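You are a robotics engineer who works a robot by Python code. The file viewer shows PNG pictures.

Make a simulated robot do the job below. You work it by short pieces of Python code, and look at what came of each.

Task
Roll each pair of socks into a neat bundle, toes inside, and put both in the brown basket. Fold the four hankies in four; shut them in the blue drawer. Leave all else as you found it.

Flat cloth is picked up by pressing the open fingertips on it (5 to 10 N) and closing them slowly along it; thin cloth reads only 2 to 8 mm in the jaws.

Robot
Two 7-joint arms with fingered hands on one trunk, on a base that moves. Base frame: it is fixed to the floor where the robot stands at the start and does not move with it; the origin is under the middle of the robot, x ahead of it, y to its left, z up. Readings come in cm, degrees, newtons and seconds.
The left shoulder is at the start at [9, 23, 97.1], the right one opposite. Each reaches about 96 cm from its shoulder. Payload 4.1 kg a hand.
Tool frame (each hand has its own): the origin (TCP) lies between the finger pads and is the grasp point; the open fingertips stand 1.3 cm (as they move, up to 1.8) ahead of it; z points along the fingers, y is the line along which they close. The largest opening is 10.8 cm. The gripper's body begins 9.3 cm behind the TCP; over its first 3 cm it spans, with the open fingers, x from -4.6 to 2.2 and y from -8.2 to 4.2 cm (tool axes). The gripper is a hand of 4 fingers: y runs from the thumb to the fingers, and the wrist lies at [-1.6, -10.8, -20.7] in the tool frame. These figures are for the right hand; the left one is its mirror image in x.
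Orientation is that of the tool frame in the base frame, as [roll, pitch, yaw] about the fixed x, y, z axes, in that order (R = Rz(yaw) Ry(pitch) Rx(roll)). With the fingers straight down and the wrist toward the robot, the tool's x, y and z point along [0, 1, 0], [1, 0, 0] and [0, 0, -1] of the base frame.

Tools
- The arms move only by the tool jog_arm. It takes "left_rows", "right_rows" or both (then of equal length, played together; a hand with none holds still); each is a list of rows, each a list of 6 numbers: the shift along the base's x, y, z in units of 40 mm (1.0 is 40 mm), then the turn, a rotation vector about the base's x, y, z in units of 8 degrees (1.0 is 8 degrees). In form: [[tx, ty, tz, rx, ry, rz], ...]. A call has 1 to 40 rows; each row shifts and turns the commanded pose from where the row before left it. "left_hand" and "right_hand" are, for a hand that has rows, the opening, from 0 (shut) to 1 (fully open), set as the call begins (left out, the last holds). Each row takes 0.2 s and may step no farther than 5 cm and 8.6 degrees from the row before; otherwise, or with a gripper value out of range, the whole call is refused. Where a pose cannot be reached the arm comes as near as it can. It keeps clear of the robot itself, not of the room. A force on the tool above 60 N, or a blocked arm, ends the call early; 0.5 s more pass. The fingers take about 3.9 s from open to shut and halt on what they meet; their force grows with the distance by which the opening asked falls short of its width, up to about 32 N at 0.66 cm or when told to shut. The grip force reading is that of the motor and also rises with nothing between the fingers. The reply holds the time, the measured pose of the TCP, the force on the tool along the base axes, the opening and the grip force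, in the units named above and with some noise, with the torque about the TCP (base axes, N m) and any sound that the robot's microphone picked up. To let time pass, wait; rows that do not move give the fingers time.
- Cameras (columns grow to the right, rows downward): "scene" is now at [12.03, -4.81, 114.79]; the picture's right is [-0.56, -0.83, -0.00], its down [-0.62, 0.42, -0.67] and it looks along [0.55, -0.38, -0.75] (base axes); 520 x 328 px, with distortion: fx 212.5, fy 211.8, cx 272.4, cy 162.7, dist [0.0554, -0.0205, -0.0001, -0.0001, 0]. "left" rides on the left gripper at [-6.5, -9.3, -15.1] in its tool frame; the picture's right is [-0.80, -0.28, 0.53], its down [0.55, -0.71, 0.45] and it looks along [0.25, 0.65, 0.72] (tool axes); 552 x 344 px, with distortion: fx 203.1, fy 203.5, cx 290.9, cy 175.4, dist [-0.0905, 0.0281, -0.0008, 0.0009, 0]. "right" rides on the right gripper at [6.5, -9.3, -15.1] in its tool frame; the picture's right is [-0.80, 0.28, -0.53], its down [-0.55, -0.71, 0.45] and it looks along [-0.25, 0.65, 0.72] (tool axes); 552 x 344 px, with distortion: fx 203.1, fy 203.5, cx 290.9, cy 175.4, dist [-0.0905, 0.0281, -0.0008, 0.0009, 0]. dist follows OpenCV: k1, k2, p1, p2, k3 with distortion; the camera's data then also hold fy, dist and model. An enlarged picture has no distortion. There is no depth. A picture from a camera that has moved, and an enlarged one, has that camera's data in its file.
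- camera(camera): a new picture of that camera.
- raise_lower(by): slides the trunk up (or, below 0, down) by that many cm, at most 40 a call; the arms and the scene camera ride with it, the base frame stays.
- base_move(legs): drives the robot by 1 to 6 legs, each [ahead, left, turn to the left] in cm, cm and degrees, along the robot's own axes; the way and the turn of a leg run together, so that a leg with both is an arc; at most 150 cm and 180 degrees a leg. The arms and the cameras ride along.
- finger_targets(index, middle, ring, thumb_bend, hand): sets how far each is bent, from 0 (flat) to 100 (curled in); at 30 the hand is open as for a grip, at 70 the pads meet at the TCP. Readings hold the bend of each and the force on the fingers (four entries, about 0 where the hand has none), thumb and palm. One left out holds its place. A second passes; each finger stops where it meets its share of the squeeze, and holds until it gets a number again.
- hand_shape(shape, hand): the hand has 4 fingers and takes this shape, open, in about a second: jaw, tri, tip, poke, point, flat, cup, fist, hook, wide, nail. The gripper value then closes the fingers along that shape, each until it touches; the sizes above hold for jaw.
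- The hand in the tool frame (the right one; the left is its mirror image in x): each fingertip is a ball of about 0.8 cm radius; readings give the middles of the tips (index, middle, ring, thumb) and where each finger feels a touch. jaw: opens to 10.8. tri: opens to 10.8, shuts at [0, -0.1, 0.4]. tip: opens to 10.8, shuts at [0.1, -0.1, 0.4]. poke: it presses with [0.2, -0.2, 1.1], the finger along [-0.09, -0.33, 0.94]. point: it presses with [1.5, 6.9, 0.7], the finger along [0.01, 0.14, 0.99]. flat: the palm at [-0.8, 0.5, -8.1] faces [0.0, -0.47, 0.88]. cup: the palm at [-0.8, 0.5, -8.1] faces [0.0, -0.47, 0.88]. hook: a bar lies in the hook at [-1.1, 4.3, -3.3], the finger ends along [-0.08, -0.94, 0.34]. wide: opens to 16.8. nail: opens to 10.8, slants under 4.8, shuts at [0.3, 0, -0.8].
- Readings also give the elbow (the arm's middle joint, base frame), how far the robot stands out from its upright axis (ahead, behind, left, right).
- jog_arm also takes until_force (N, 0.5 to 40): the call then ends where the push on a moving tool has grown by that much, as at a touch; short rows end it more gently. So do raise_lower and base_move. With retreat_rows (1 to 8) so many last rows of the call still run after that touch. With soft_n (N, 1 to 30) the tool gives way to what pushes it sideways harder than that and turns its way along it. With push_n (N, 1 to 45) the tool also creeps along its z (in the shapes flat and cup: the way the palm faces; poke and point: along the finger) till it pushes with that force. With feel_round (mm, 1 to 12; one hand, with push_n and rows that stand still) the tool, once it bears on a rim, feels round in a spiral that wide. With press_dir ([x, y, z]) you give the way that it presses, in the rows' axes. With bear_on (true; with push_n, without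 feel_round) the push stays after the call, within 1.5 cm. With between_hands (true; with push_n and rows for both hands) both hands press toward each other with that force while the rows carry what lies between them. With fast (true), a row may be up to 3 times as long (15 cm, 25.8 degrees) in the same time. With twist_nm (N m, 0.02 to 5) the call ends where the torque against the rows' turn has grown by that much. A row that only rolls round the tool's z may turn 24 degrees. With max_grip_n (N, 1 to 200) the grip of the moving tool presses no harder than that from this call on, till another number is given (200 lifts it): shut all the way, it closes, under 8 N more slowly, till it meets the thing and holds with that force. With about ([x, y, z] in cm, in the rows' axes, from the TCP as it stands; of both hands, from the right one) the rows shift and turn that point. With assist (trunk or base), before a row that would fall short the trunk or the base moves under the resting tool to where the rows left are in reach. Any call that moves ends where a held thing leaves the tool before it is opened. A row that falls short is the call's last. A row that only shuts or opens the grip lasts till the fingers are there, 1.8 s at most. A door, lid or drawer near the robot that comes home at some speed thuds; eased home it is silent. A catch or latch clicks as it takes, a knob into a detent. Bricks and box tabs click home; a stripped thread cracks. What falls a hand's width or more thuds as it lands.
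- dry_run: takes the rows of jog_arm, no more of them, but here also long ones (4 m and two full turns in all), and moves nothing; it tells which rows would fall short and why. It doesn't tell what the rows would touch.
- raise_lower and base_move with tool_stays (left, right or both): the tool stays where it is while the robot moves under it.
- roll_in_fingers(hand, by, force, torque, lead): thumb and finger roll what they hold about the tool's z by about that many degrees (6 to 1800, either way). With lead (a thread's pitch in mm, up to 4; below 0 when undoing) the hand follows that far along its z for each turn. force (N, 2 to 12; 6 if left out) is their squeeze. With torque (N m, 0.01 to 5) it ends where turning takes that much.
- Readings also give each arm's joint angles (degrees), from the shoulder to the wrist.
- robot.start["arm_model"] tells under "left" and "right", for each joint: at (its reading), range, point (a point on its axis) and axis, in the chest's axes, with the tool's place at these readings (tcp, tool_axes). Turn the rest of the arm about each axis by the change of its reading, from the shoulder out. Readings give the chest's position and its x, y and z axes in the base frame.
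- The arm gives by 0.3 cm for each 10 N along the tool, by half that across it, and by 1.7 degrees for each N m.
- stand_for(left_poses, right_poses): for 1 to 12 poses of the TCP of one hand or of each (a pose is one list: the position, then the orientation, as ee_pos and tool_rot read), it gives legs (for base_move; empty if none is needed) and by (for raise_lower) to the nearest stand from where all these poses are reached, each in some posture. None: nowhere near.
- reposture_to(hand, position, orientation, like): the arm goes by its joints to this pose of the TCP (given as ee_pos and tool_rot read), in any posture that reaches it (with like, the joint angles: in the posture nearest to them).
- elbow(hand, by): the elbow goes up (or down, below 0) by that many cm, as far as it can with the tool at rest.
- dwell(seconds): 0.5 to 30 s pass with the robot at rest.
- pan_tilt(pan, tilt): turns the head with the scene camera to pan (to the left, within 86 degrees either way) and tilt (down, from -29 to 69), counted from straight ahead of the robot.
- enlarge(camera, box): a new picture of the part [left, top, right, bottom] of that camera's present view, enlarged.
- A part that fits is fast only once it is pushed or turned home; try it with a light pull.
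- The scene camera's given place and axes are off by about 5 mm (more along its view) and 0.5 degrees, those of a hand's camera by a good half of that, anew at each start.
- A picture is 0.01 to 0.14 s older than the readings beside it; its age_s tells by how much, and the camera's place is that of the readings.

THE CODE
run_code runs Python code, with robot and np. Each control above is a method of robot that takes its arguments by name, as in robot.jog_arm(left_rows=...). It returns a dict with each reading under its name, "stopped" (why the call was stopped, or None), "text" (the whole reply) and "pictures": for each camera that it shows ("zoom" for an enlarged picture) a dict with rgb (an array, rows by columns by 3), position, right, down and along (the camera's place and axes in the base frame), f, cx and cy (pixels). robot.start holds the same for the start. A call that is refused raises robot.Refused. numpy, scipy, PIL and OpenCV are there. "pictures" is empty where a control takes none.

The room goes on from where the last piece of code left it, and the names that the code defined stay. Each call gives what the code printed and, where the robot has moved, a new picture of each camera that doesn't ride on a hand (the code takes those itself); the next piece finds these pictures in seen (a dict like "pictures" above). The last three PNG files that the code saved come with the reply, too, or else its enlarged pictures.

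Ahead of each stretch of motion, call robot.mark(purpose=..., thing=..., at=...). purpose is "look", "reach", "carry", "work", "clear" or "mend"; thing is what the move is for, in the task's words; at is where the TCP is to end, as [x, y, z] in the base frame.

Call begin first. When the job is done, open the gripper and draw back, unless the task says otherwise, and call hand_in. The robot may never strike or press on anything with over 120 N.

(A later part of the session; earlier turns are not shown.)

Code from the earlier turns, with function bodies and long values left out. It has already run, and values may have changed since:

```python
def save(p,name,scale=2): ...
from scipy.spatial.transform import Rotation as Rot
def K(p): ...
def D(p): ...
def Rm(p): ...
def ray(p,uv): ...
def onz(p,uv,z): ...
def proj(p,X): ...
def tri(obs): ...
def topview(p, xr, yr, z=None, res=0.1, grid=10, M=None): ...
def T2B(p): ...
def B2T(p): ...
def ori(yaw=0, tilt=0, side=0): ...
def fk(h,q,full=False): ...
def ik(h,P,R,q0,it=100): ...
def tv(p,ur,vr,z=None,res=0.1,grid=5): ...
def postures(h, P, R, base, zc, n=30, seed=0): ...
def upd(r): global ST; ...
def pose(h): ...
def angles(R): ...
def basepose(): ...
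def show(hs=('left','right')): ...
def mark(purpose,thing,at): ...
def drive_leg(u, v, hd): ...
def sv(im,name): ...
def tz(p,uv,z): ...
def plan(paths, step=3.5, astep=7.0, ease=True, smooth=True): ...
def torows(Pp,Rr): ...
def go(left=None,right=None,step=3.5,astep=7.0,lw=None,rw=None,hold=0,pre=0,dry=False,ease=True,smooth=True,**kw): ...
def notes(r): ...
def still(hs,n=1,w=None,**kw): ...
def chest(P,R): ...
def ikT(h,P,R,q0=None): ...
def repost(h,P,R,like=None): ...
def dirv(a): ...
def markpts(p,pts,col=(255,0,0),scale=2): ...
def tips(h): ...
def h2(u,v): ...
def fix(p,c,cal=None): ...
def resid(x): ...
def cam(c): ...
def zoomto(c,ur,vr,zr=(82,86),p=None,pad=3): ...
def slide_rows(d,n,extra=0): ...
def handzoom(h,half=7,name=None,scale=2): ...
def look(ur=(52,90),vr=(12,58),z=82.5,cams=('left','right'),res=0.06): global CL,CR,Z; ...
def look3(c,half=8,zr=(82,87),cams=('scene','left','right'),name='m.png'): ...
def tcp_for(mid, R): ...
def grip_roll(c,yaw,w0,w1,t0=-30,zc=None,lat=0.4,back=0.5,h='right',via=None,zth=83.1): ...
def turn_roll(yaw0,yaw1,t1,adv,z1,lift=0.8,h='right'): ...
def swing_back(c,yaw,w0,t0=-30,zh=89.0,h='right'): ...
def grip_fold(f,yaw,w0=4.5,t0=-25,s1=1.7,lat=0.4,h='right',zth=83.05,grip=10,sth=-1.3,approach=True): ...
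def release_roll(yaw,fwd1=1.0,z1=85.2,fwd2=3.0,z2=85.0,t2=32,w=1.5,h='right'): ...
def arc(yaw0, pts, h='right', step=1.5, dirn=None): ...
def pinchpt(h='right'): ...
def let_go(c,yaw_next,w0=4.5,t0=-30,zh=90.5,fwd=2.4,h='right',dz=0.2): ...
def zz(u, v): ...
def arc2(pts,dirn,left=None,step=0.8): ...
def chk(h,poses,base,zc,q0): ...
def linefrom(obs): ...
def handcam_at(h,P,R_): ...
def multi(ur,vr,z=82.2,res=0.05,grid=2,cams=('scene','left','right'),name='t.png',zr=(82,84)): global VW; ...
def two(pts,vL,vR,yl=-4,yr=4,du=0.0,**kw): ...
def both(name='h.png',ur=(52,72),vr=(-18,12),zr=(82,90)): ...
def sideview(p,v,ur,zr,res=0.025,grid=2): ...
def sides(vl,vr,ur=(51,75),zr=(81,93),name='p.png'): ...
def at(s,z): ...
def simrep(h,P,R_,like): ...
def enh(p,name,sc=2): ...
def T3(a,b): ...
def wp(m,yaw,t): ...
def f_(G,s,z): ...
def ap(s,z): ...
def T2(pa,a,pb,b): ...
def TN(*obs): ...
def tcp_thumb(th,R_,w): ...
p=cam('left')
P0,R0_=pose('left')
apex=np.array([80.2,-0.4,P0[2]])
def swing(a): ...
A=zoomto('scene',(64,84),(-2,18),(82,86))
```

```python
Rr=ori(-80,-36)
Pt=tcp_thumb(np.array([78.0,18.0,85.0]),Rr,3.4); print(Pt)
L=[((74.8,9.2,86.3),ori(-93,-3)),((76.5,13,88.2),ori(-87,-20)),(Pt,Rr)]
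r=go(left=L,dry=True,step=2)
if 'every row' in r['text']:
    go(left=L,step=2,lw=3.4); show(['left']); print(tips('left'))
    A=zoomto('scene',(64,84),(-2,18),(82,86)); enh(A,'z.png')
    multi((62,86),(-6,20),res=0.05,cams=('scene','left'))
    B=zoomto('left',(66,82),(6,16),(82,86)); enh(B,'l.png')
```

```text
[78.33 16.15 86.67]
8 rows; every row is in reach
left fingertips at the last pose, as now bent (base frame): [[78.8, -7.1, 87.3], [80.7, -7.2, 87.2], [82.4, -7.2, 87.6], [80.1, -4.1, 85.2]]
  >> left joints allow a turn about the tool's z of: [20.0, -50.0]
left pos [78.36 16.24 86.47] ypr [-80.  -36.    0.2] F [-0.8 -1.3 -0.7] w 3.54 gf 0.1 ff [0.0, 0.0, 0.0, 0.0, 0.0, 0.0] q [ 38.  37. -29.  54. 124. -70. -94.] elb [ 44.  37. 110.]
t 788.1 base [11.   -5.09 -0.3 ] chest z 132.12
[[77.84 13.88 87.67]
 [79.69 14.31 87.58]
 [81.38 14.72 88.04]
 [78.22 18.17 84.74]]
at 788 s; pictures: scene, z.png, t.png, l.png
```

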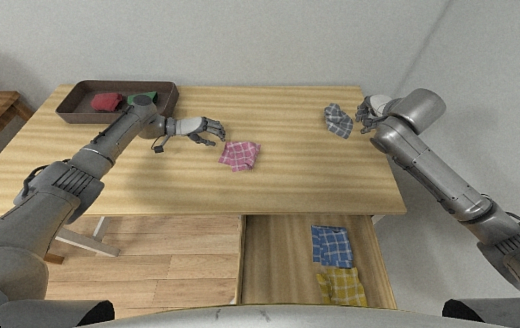

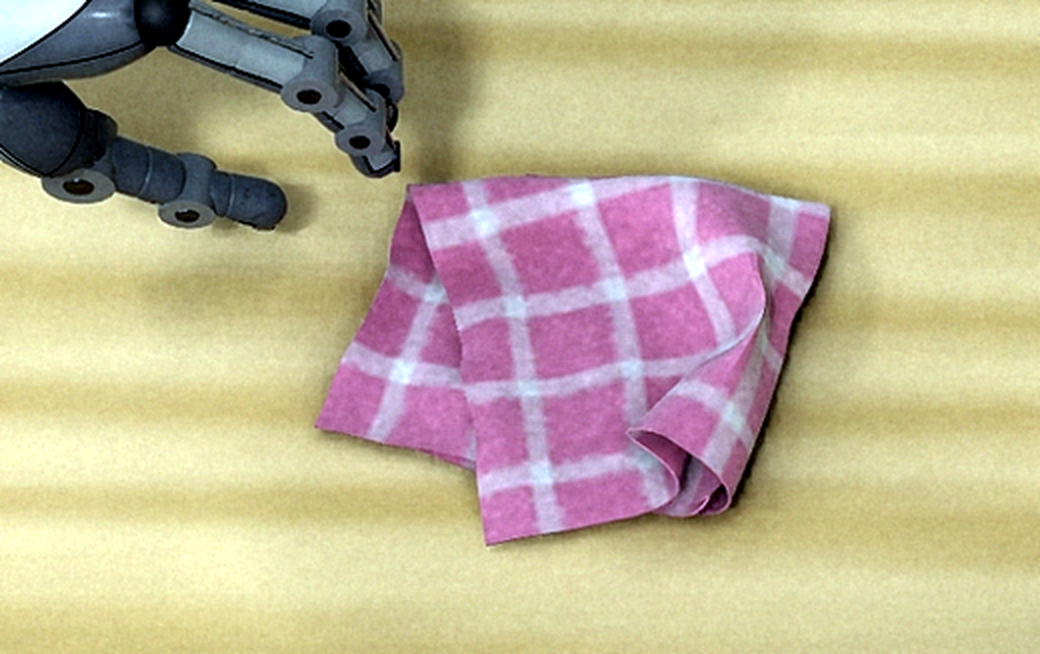

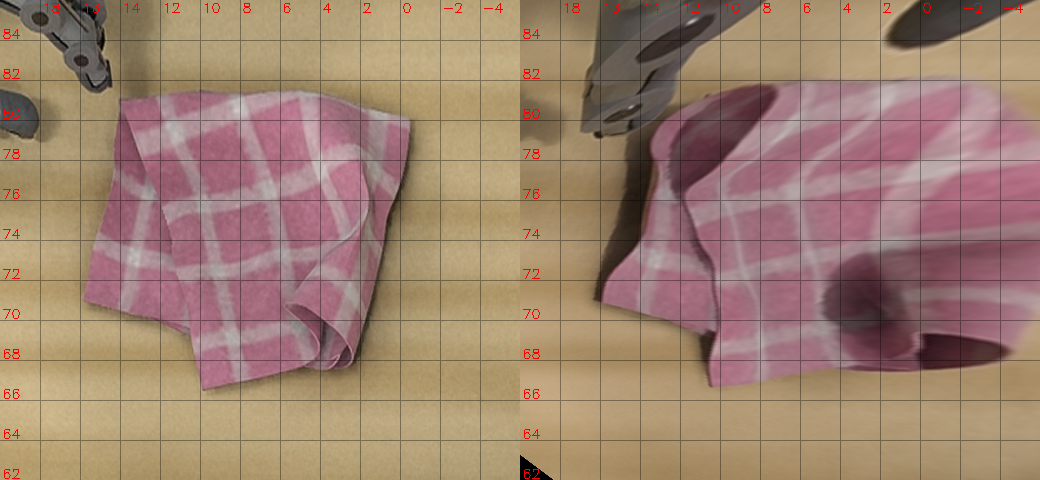

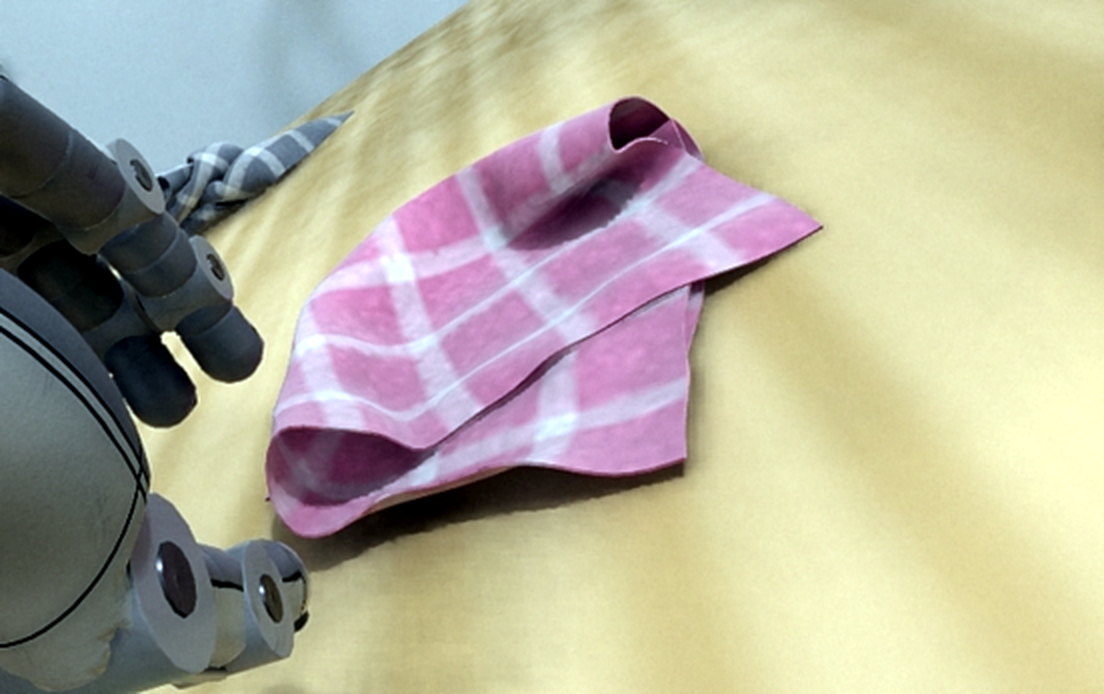

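```python
for a,b in [((428,238),(330,428)),((458,322),(428,447)),((464,388),(585,338)),((478,480),(715,272)),((487,545),(822,228)),((317,428),(686,458)),((348,352),(520,467)),((388,270),(350,525)),((410,186),(272,440))]:
    print(a,b,TN((A,a),(B,b)))
# epipolar helper: rays of B through loop outline, intersected with planes v=13.2..14.3
for b in [(330,428),(285,432),(268,470),(290,525),(320,538),(365,515),(420,490),(470,475),(520,467),(428,447),(380,433)]:
    o=B2T(B['position']); q=tz(B,h2(*b),82.2); d=q-o
    print(b,[ (o+d*(vv-o[1])/d[1]).round(1).tolist() for vv in (12.5,13.5,14.3)])
```

```text
(428, 238) (330, 428) (array([77.4, 12.6, 84.1]), [0.17, 0.17])
(458, 322) (428, 447) (array([75.9, 11.8, 81.9]), [0.41, 0.41])
(464, 388) (585, 338) (array([72. , 11.1, 82.7]), [0.15, 0.15])
(478, 480) (715, 272) (array([68.9, 10.4, 82.3]), [0.01, 0.01])
(487, 545) (822, 228) (array([66.7,  9.9, 81.9]), [0.04, 0.04])
(317, 428) (686, 458) (array([70.9, 15.8, 82.1]), [0.04, 0.04])
(348, 352) (520, 467) (array([73.7, 15. , 82.7]), [0.07, 0.07])
(388, 270) (350, 525) (array([77.6, 14.3, 82.5]), [0.35, 0.35])
(410, 186) (272, 440) (array([78.7, 13.2, 84.9]), [0.05, 0.05])
Traceback (most recent call last):
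  File "code194", line 6, in <module>
    print(b,[ (o+d*(vv-o[1])/d[1]).round(1).tolist() for vv in (12.5,13.5,14.3)])
                             ~^^^
IndexError: index 1 is out of bounds for axis 0 with size 1
at 788 s; pictures: none, as the robot has not moved
```

```python
Rr=ori(-80,-36)
L=[(tcp_thumb(np.array([77.5,16.0,83.95]),Rr,3.4),Rr),(tcp_thumb(np.array([77.9,12.0,83.9]),Rr,3.4),Rr)]
go(left=L,step=1.0); show(['left']); print(tips('left'))
A=zoomto('scene',(64,84),(-2,18),(82,86)); enh(A,'z.png')
B=zoomto('left',(68,82),(6,15),(82,86)); enh(B,'l.png')
```

```text
>> left joints allow a turn about the tool's z of: [30.0, -50.0]
left pos [78.24 10.13 85.55] ypr [-80.  -35.8   0. ] F [ 0.4 -0.1 -1.2] w 3.54 gf 0.1 ff [0.1, 0.0, 0.0, 0.0, 0.1, 0.0] q [ 38.  34. -33.  59. 123. -63. -90.] elb [ 44.  36. 109.]
t 790.0 base [11.   -5.09 -0.3 ] chest z 132.12
[[77.72  7.77 86.74]
 [79.57  8.19 86.65]
 [81.26  8.6  87.1 ]
 [78.09 12.06 83.83]]
at 790 s; pictures: scene, z.png, l.png
```

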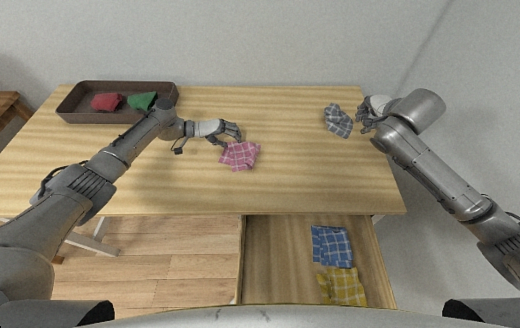

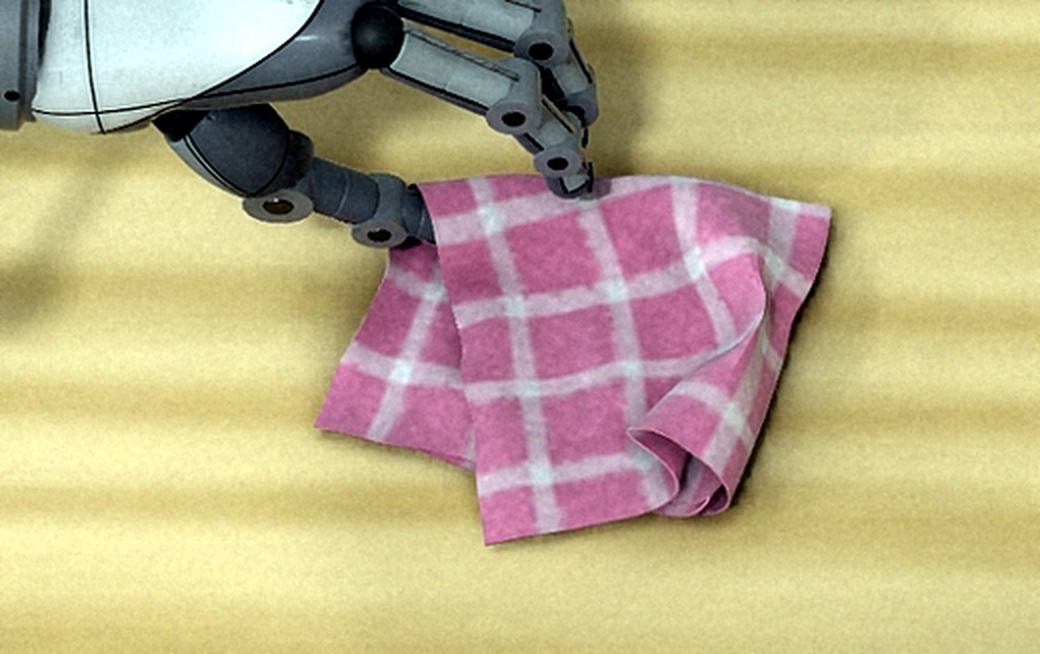

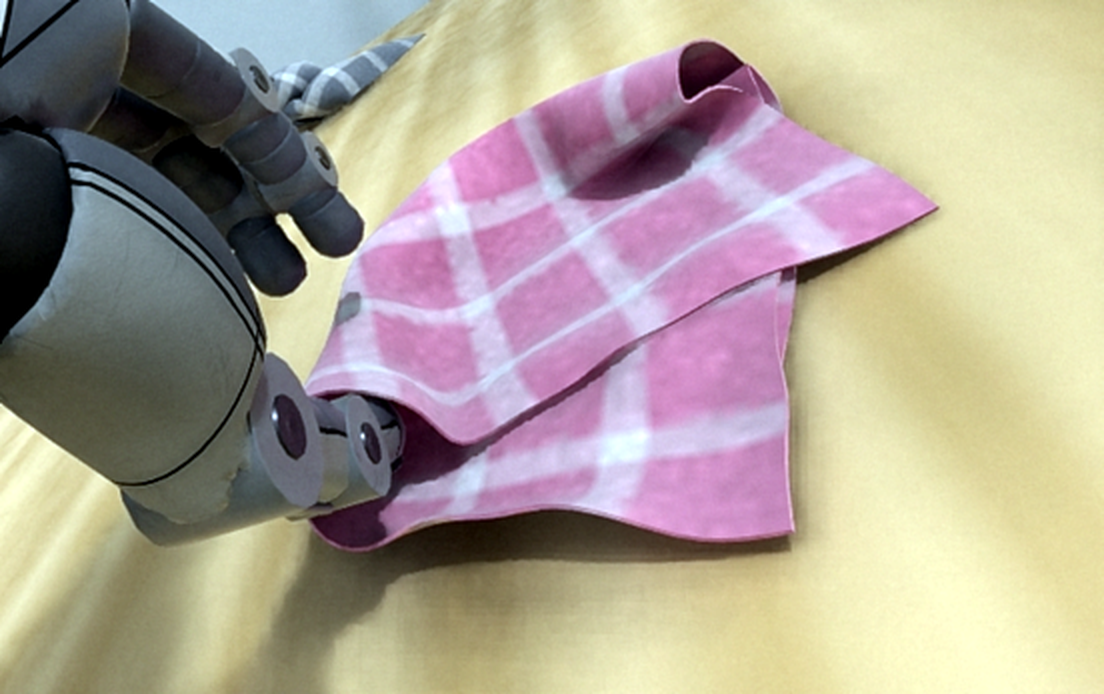

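```python
Pc=tcp_thumb(np.array([77.9,11.5,84.6]),Rr,0.0); print(Pc)
go(left=[(Pc,Rr)],lw=0,step=0.35,hold=2,max_grip_n=10); show(['left'])
L=[(Pc+np.array([1.5,0.3,0.9]),ori(-85,-35)),(Pc+np.array([3.2,0.6,0.9]),ori(-91,-33))]
r=go(left=L,dry=True,step=0.7)
if 'every row' in r['text']:
    go(left=L,step=0.7); show(['left'])
A=zoomto('scene',(64,84),(-2,18),(82,86)); enh(A,'z.png')
multi((62,86),(-6,20),res=0.05,cams=('scene','left'))
B=zoomto('left',(68,82),(6,15),(82,86)); enh(B,'l.png')
```

```text
[77.99 11.01 85.27]
  >> left_mean force: [-1.75, -2.02, -0.73]
  >> right_mean force: [1.41, 0.42, 1.33]
  >> left joints allow a turn about the tool's z of: [30.0, -50.0]
left pos [78.04 11.01 85.31] ypr [-79.9 -35.8  -0. ] F [-1.2 -2.3 -0.9] w 0.0 gf 0.0 ff [0.1, 0.0, 0.0, 0.0, 0.0, 0.1] q [ 38.  34. -32.  58. 123. -64. -91.] elb [ 44.  36. 109.]
t 791.6 base [11.   -5.09 -0.3 ] chest z 132.12
6 rows; left hand would fall short: row 6 (row 6: the arm is stretched; short by 0.3 cm and 1.0 degrees; the last pose is in reach with the trunk moved by -5.0 cm; with assist the robot looks for a place from which the rows are in reach)
left fingertips at the last pose, as now bent (base frame): [[80.2, -10.7, 86.0], [82.1, -11.4, 85.8], [83.8, -11.5, 86.1], [81.5, -9.9, 85.1]]
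at 792 s; pictures: scene, z.png, t.png, l.png
```

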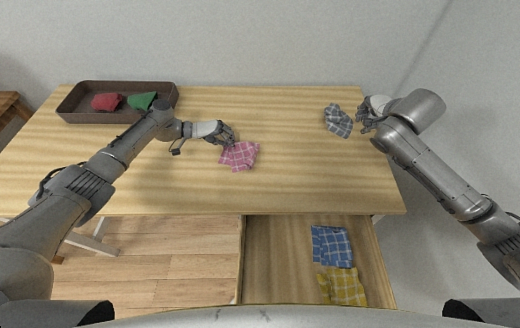

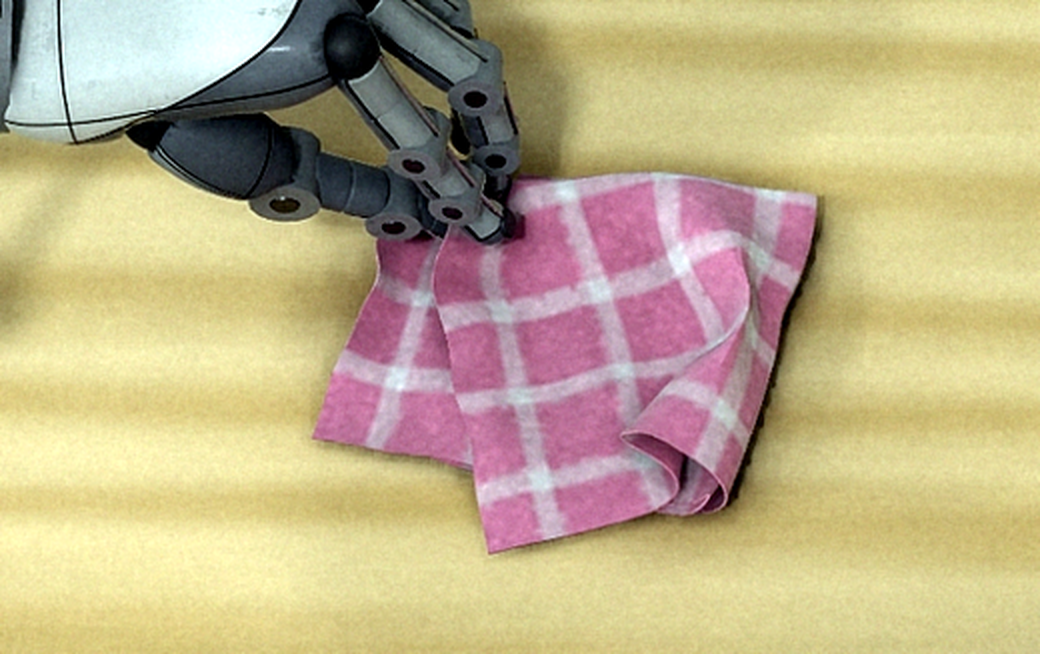

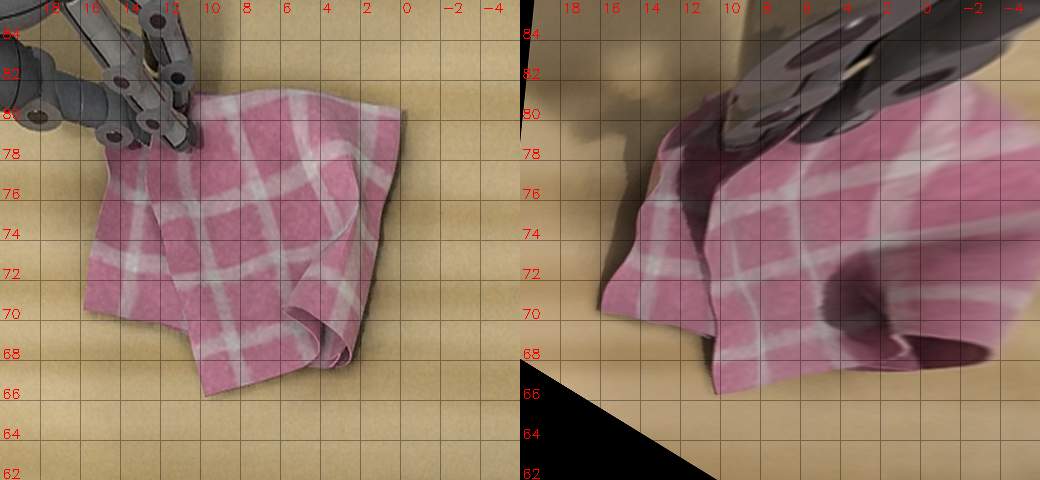

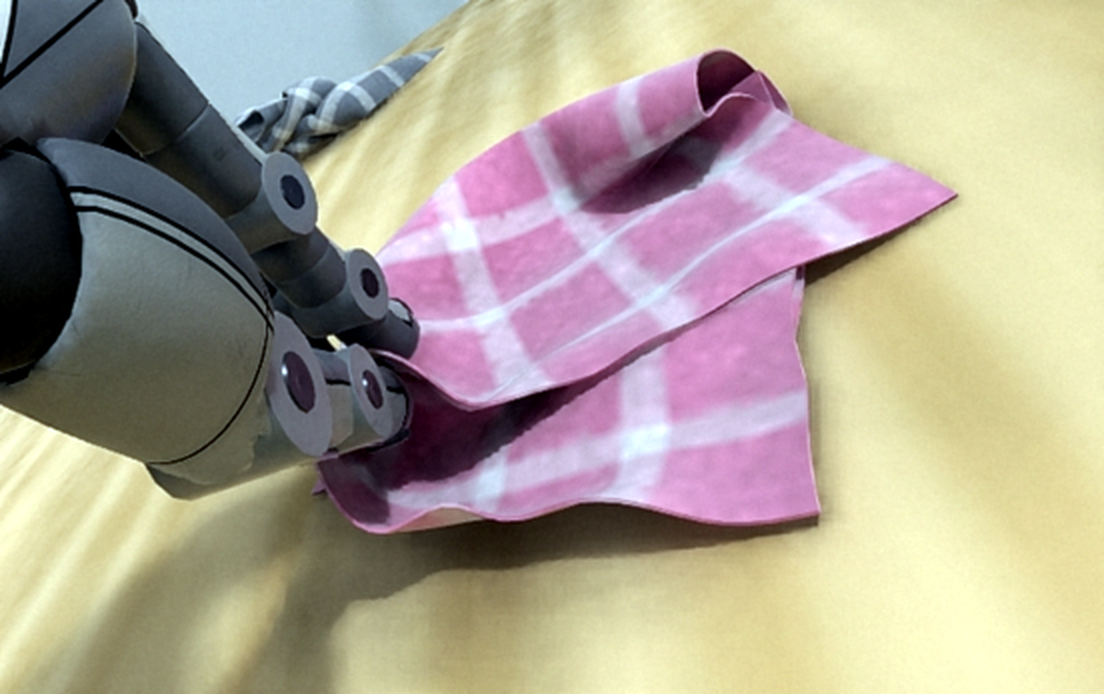

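```python
L=[(Pc+np.array([1.6,0.4,0.8]),ori(-85,-31)),(Pc+np.array([3.5,0.8,0.6]),ori(-92,-26))]
r=go(left=L,dry=True,step=0.7)
if 'every row' in r['text']:
    go(left=L,step=0.7,pre=1); show(['left'])
A=zoomto('scene',(64,84),(-2,18),(82,86)); enh(A,'z.png')
multi((62,86),(-6,20),res=0.05,cams=('scene','left'))
B=zoomto('left',(68,82),(6,15),(82,86)); enh(B,'l.png')
```

```text
7 rows; every row is in reach
left fingertips at the last pose, as now bent (base frame): [[80.6, -10.5, 85.6], [82.5, -11.1, 85.5], [84.2, -11.4, 85.8], [81.9, -9.7, 84.9]]
  >> left joints allow a turn about the tool's z of: [0.0, -220.0]
left pos [81.57 11.87 85.8 ] ypr [-91.8 -26.2   0. ] F [-0.3 -1.9 -1. ] w 0.0 gf 10.7 ff [0.0, 0.0, 0.0, 0.0, 0.0, 0.0] q [  56.   20.  -10.   22.   90.  -88. -103.] elb [ 53.  25. 115.]
t 794.9 base [11.   -5.09 -0.3 ] chest z 132.17
at 795 s; pictures: scene, z.png, t.png, l.png
```

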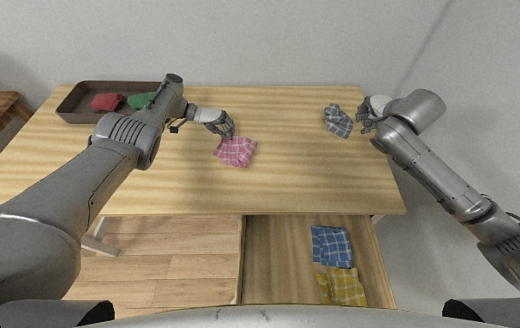

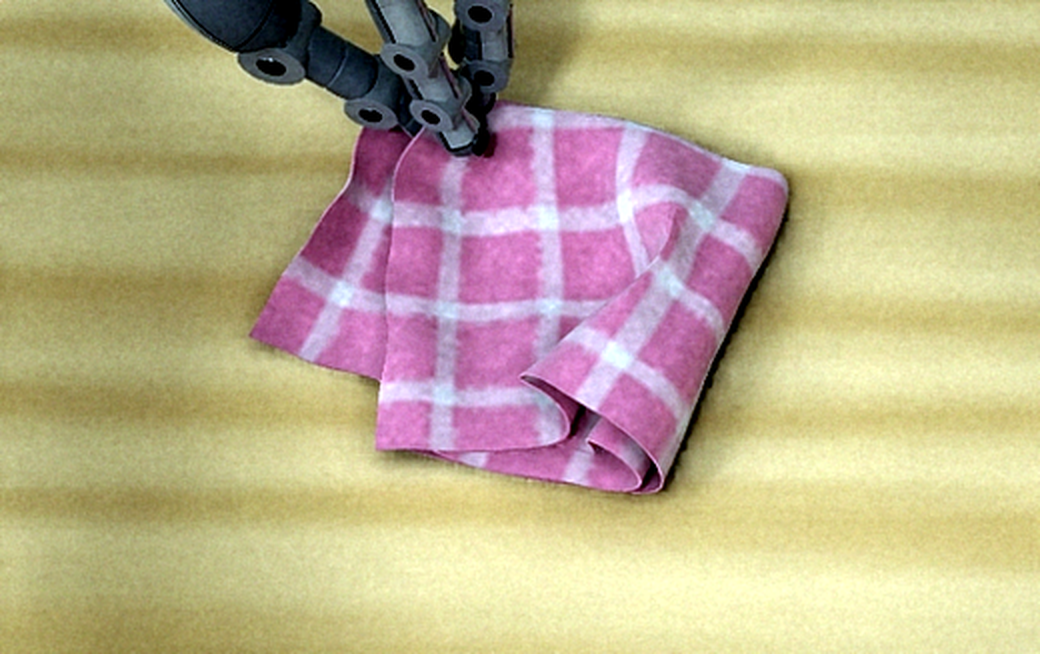

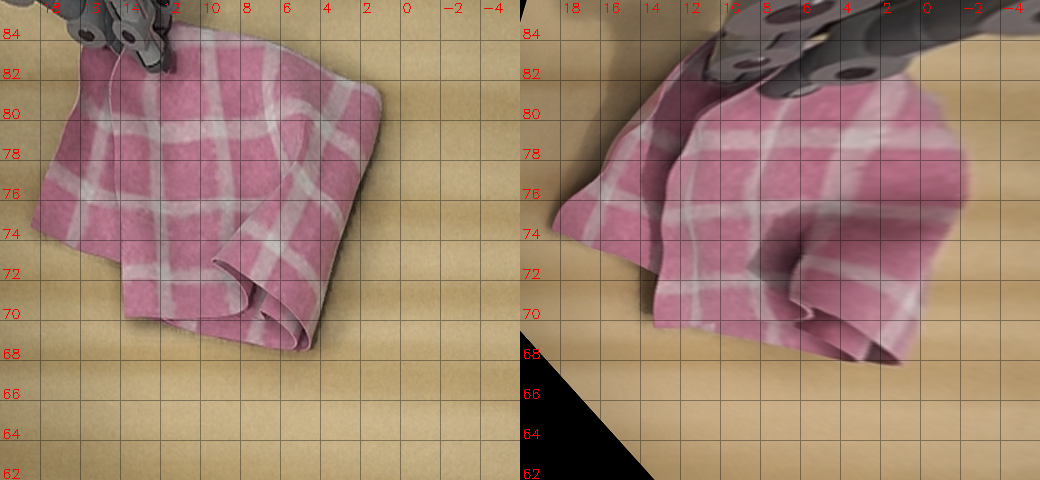

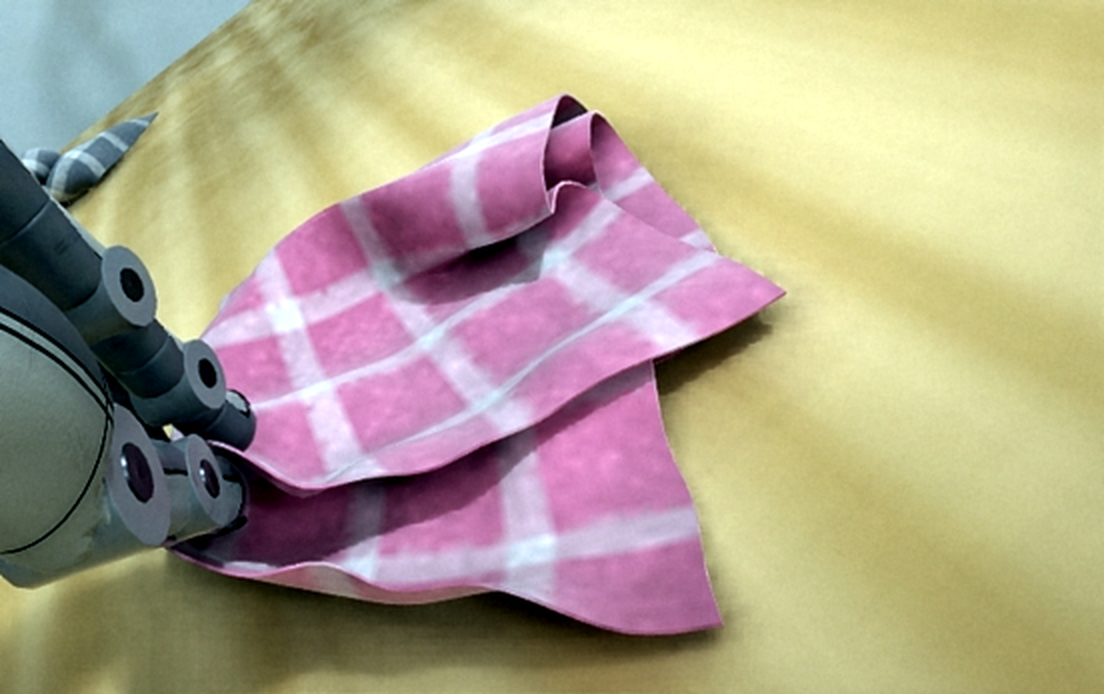

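```python
mark('mend','pink hankie',(70.1,2.7,83.5))
R_=[((71.5,-20,97),ori(28,-5)),((70.3,-5,92),ori(62,2)),((70.1,2.0,88.3),ori(75,4)),((70.1,2.6,86.3),ori(75,4))]
r=go(right=R_,dry=True,step=3)
if 'every row' in r['text']:
    go(right=R_,step=3); show(['left','right']); print(tips('right'))
A=zoomto('scene',(64,84),(-2,18),(82,86)); enh(A,'z.png')
B=zoomto('left',(66,82),(2,15),(82,86)); enh(B,'l.png')
C=zoomto('right',(66,76),(0,12),(82,86)); enh(C,'r.png')
```

```text
15 rows; every row is in reach
right fingertips at the last pose, as now bent (base frame): [[68.5, -14.2, 85.8], [70.1, -15.1, 85.6], [71.6, -15.9, 86.0], [67.1, -18.4, 86.2]]
  >> right joints allow a turn about the tool's z of: [100.0, -80.0]
left pos [81.65 11.98 85.74] ypr [-91.7 -26.2   0. ] F [-1.  -0.3  0.5] w 0.0 gf 9.9 ff [0.0, 0.0, 0.0, 0.0, 0.0, 0.0] q [  56.   20.  -10.   22.   90.  -88. -103.] elb [ 53.  25. 115.]
right pos [70.09  2.52 86.26] ypr [74.8  4.   0.1] F [ 2.2 -0.3 -0.3] w 2.73 gf 0.0 ff [0.1, 0.0, 0.0, 0.0, 0.1, 0.0] q [ 46.  18. -59.  89.  52. -62.  -8.] elb [ 48. -34. 108.]
t 799.2 base [11.   -5.09 -0.3 ] chest z 132.17
[[69.81  4.78 85.76]
 [71.61  4.29 85.66]
 [73.24  3.97 86.01]
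 [69.7   0.36 86.13]]
at 799 s; pictures: scene, z.png, l.png, r.png
```

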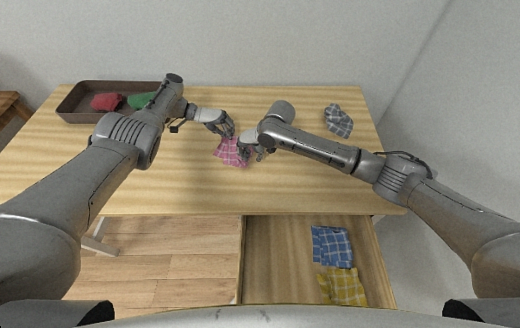

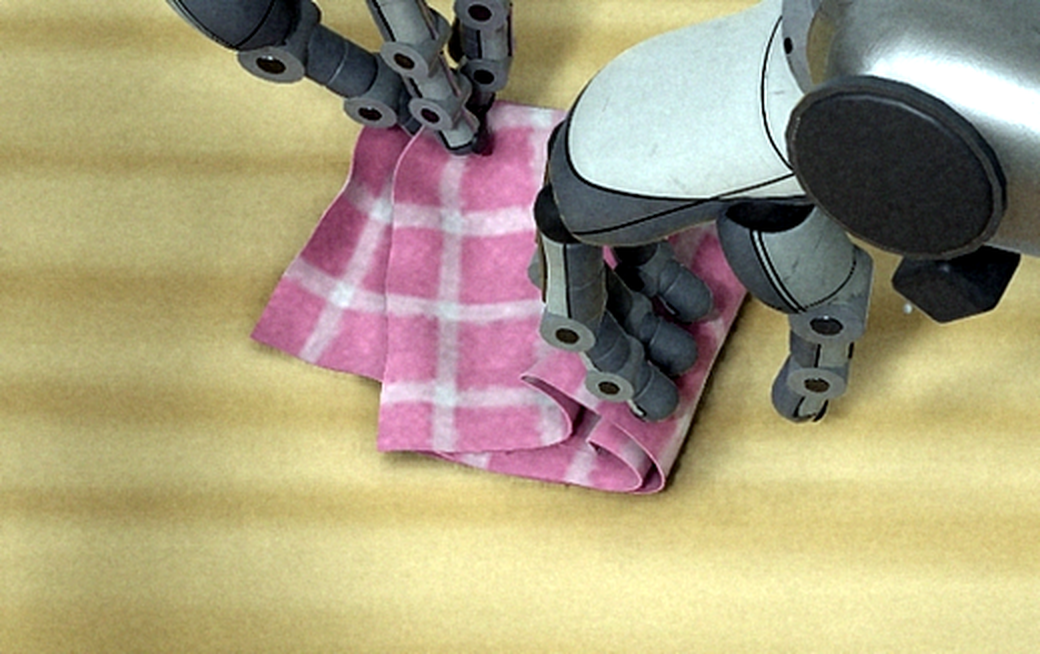

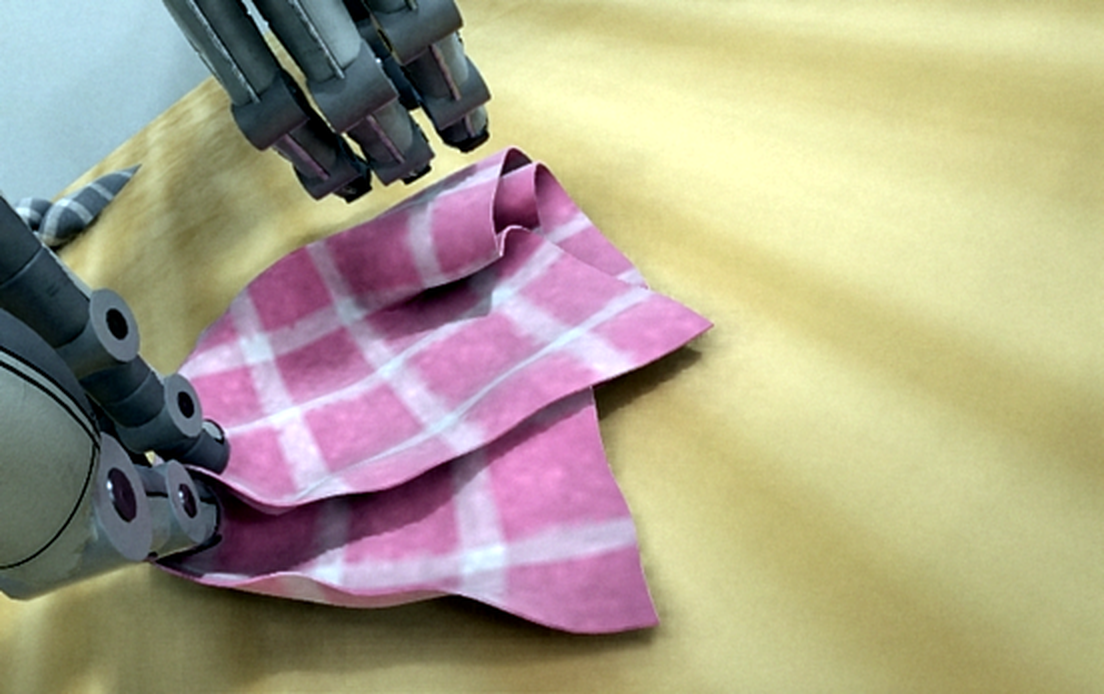

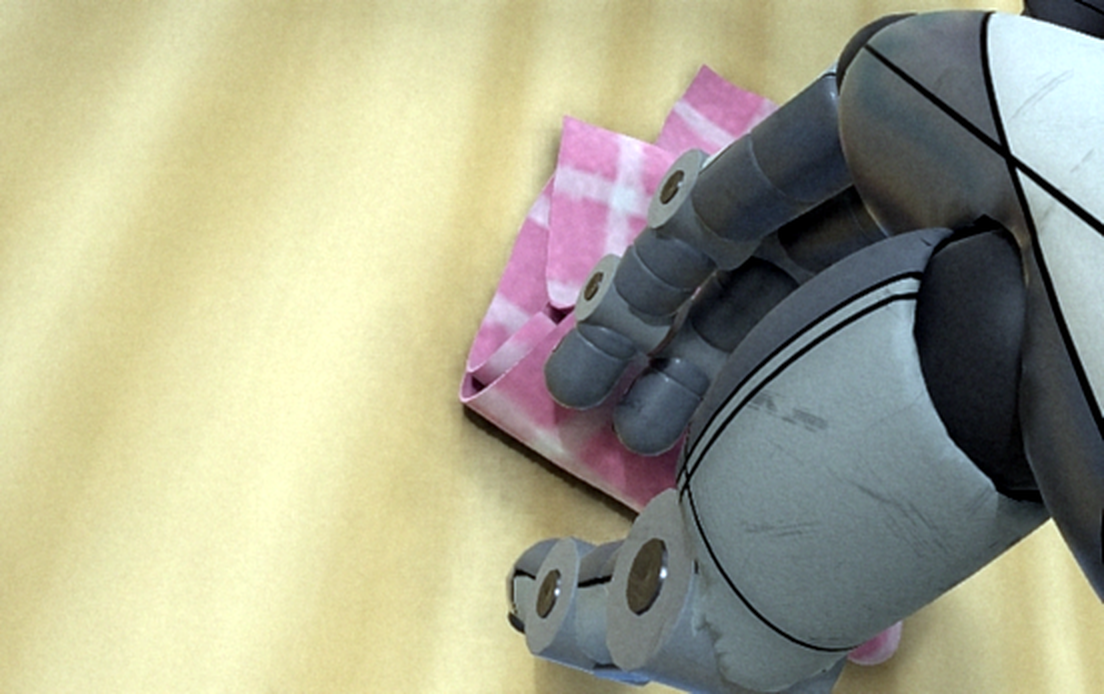

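```python
go(right=[((70.0,2.9,83.8),ori(75,4))],step=0.9)
still(['right'],4,push_n=4); show(['right'])
P0,_=pose('right'); z0=P0[2]
go(right=[((69.4,1.2,z0),ori(82,4)),((68.9,-0.7,z0),ori(90,4))],step=0.6,push_n=4); show(['left','right'])
A=zoomto('scene',(64,84),(-2,18),(82,86)); enh(A,'z.png')
B=zoomto('left',(66,82),(2,15),(82,86)); enh(B,'l.png')
C=zoomto('right',(66,76),(-2,14),(82,86)); enh(C,'r.png')
```

```text
>> right joints allow a turn about the tool's z of: [90.0, -70.0]
  >> left_mean force: [-0.93, 0.01, 0.46]
  >> right_mean force: [1.51, -0.25, 2.82]
  >> right joints allow a turn about the tool's z of: [90.0, -70.0]
right pos [70.01  2.94 83.86] ypr [74.8  3.9  0. ] F [1.4 0.1 2. ] w 2.81 gf 0.0 ff [0.0, 0.0, 0.0, 0.1, 0.0, 0.0] q [ 45.  16. -60.  86.  52. -59.  -9.] elb [ 48. -34. 107.]
t 801.8 base [11.   -5.09 -0.3 ] chest z 132.17
  >> right joints allow a turn about the tool's z of: [110.0, -80.0]
left pos [81.65 11.97 85.74] ypr [-91.7 -26.2   0. ] F [-1.  -0.3  0.4] w 0.0 gf 10.3 ff [0.0, 0.0, 0.1, 0.0, 0.1, 0.0] q [  56.   20.  -10.   22.   90.  -88. -103.] elb [ 53.  25. 115.]
right pos [68.85 -0.8  83.72] ypr [90.3  4.1 -0.2] F [ 2.7 -0.8  0.9] w 2.75 gf 0.1 ff [0.0, 0.0, 0.1, 0.1, 0.1, 0.0] q [ 47.  22. -61.  88.  66. -61. -28.] elb [ 48. -37. 109.]
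t 803.9 base [11.   -5.09 -0.3 ] chest z 132.17
at 804 s; pictures: scene, z.png, l.png, r.png
```

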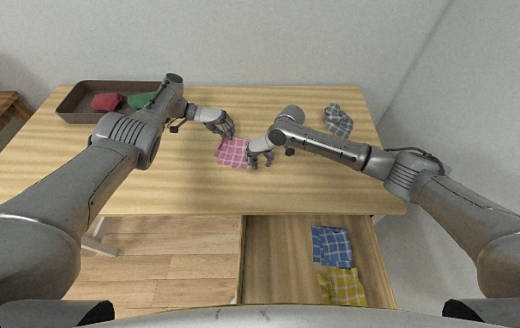

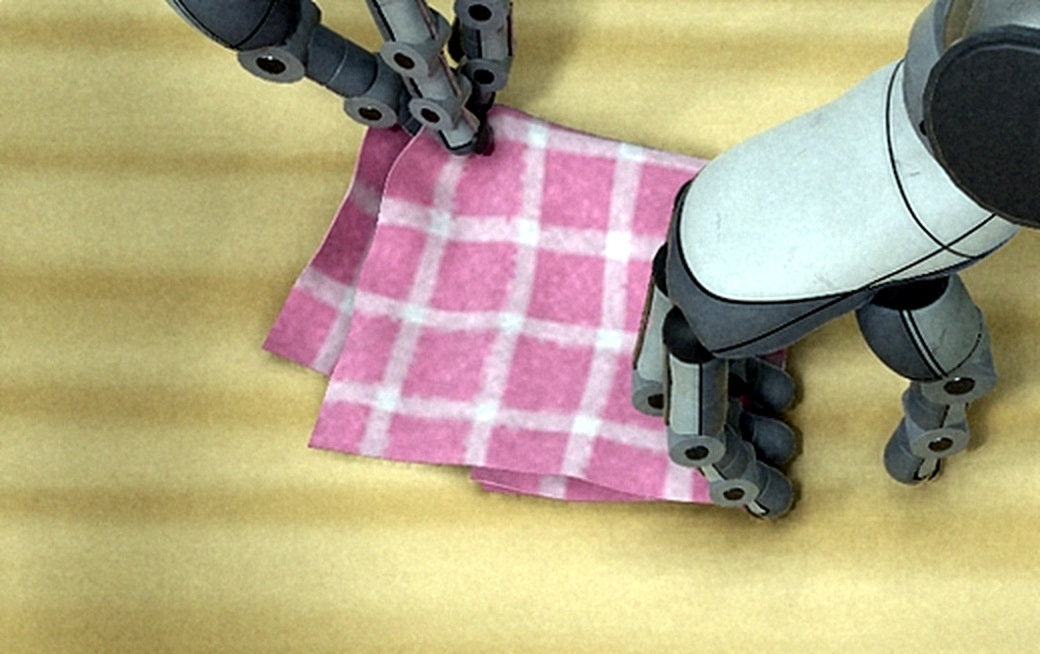

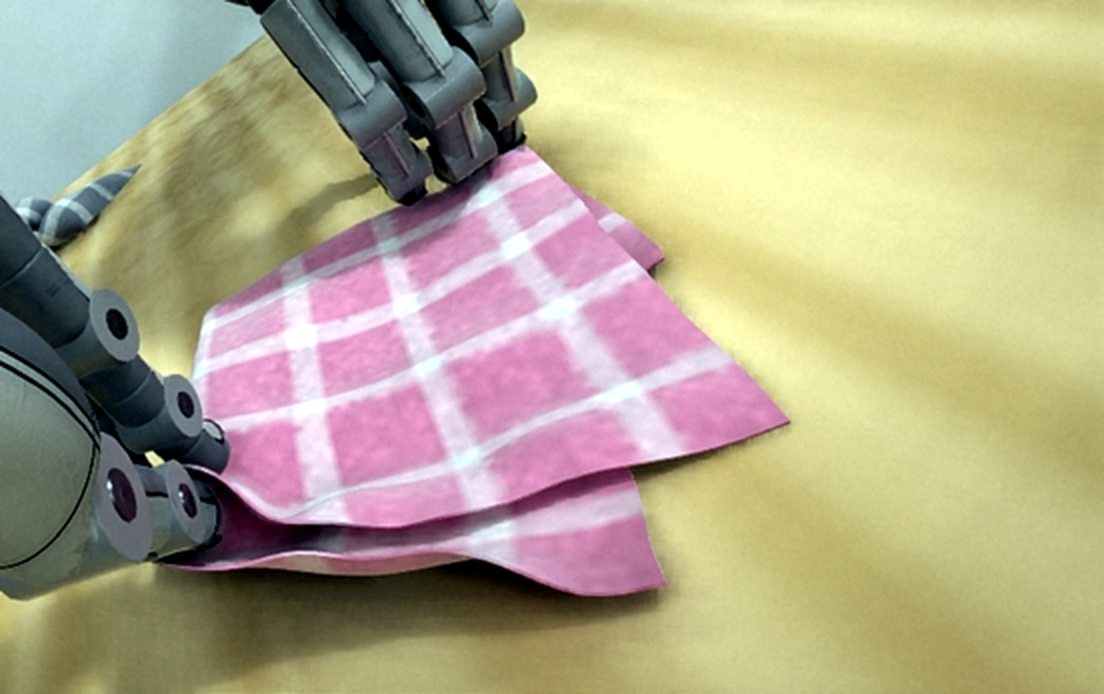

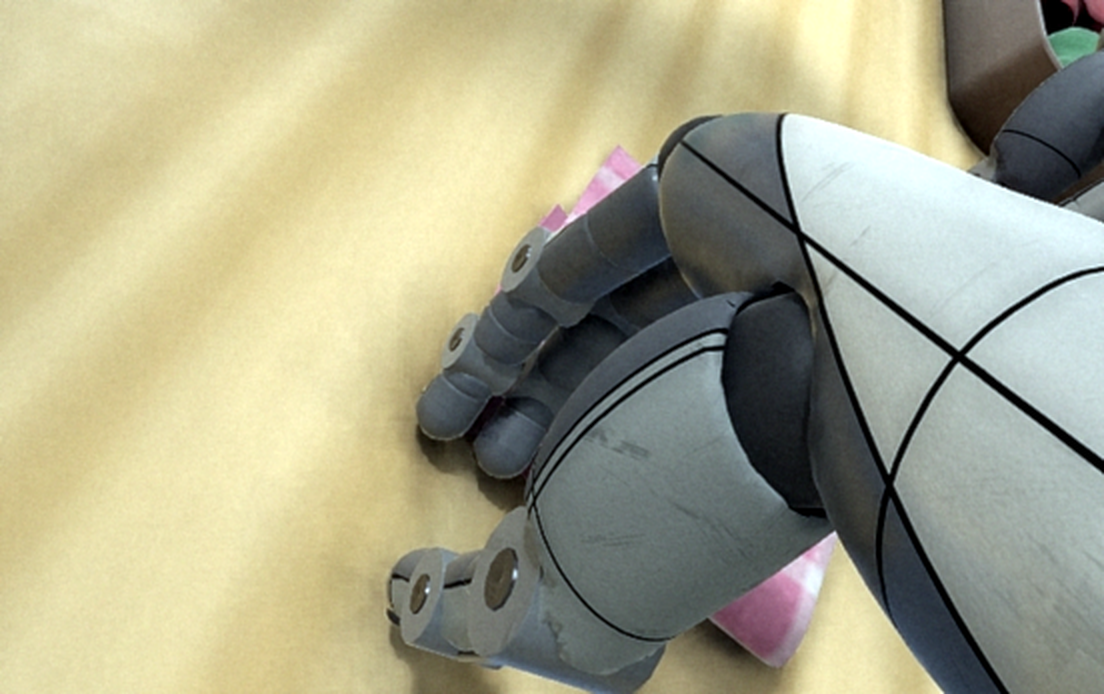

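```python
go(right=[((68.8,-1.2,86),ori(90,3)),((69,-7,91),ori(85,-5))],step=2); show(['left','right'])
A=zoomto('scene',(64,86),(-2,20),(82,86)); enh(A,'z.png')
multi((62,88),(-4,22),res=0.05)
C=zoomto('right',(66,84),(0,18),(82,86)); enh(C,'r.png')
```

```text
>> right joints allow a turn about the tool's z of: [140.0, -170.0]
left pos [81.65 11.95 85.74] ypr [-91.7 -26.2   0. ] F [-0.3  0.3 -0.5] w 0.0 gf 9.7 ff [0.0, 0.0, 0.0, 0.0, 0.1, 0.0] q [  56.   20.  -10.   22.   90.  -88. -103.] elb [ 53.  25. 115.]
right pos [68.97 -6.99 90.98] ypr [84.8 -4.9  0.2] F [ 2.2  0.8 -1. ] w 2.75 gf 0.1 ff [0.1, 0.0, 0.0, 0.1, 0.1, 0.1] q [ 42.  34. -52. 102.  71. -60. -26.] elb [ 46. -45. 110.]
t 805.9 base [11.   -5.09 -0.3 ] chest z 132.17
at 806 s; pictures: scene, z.png, t.png, r.png
```

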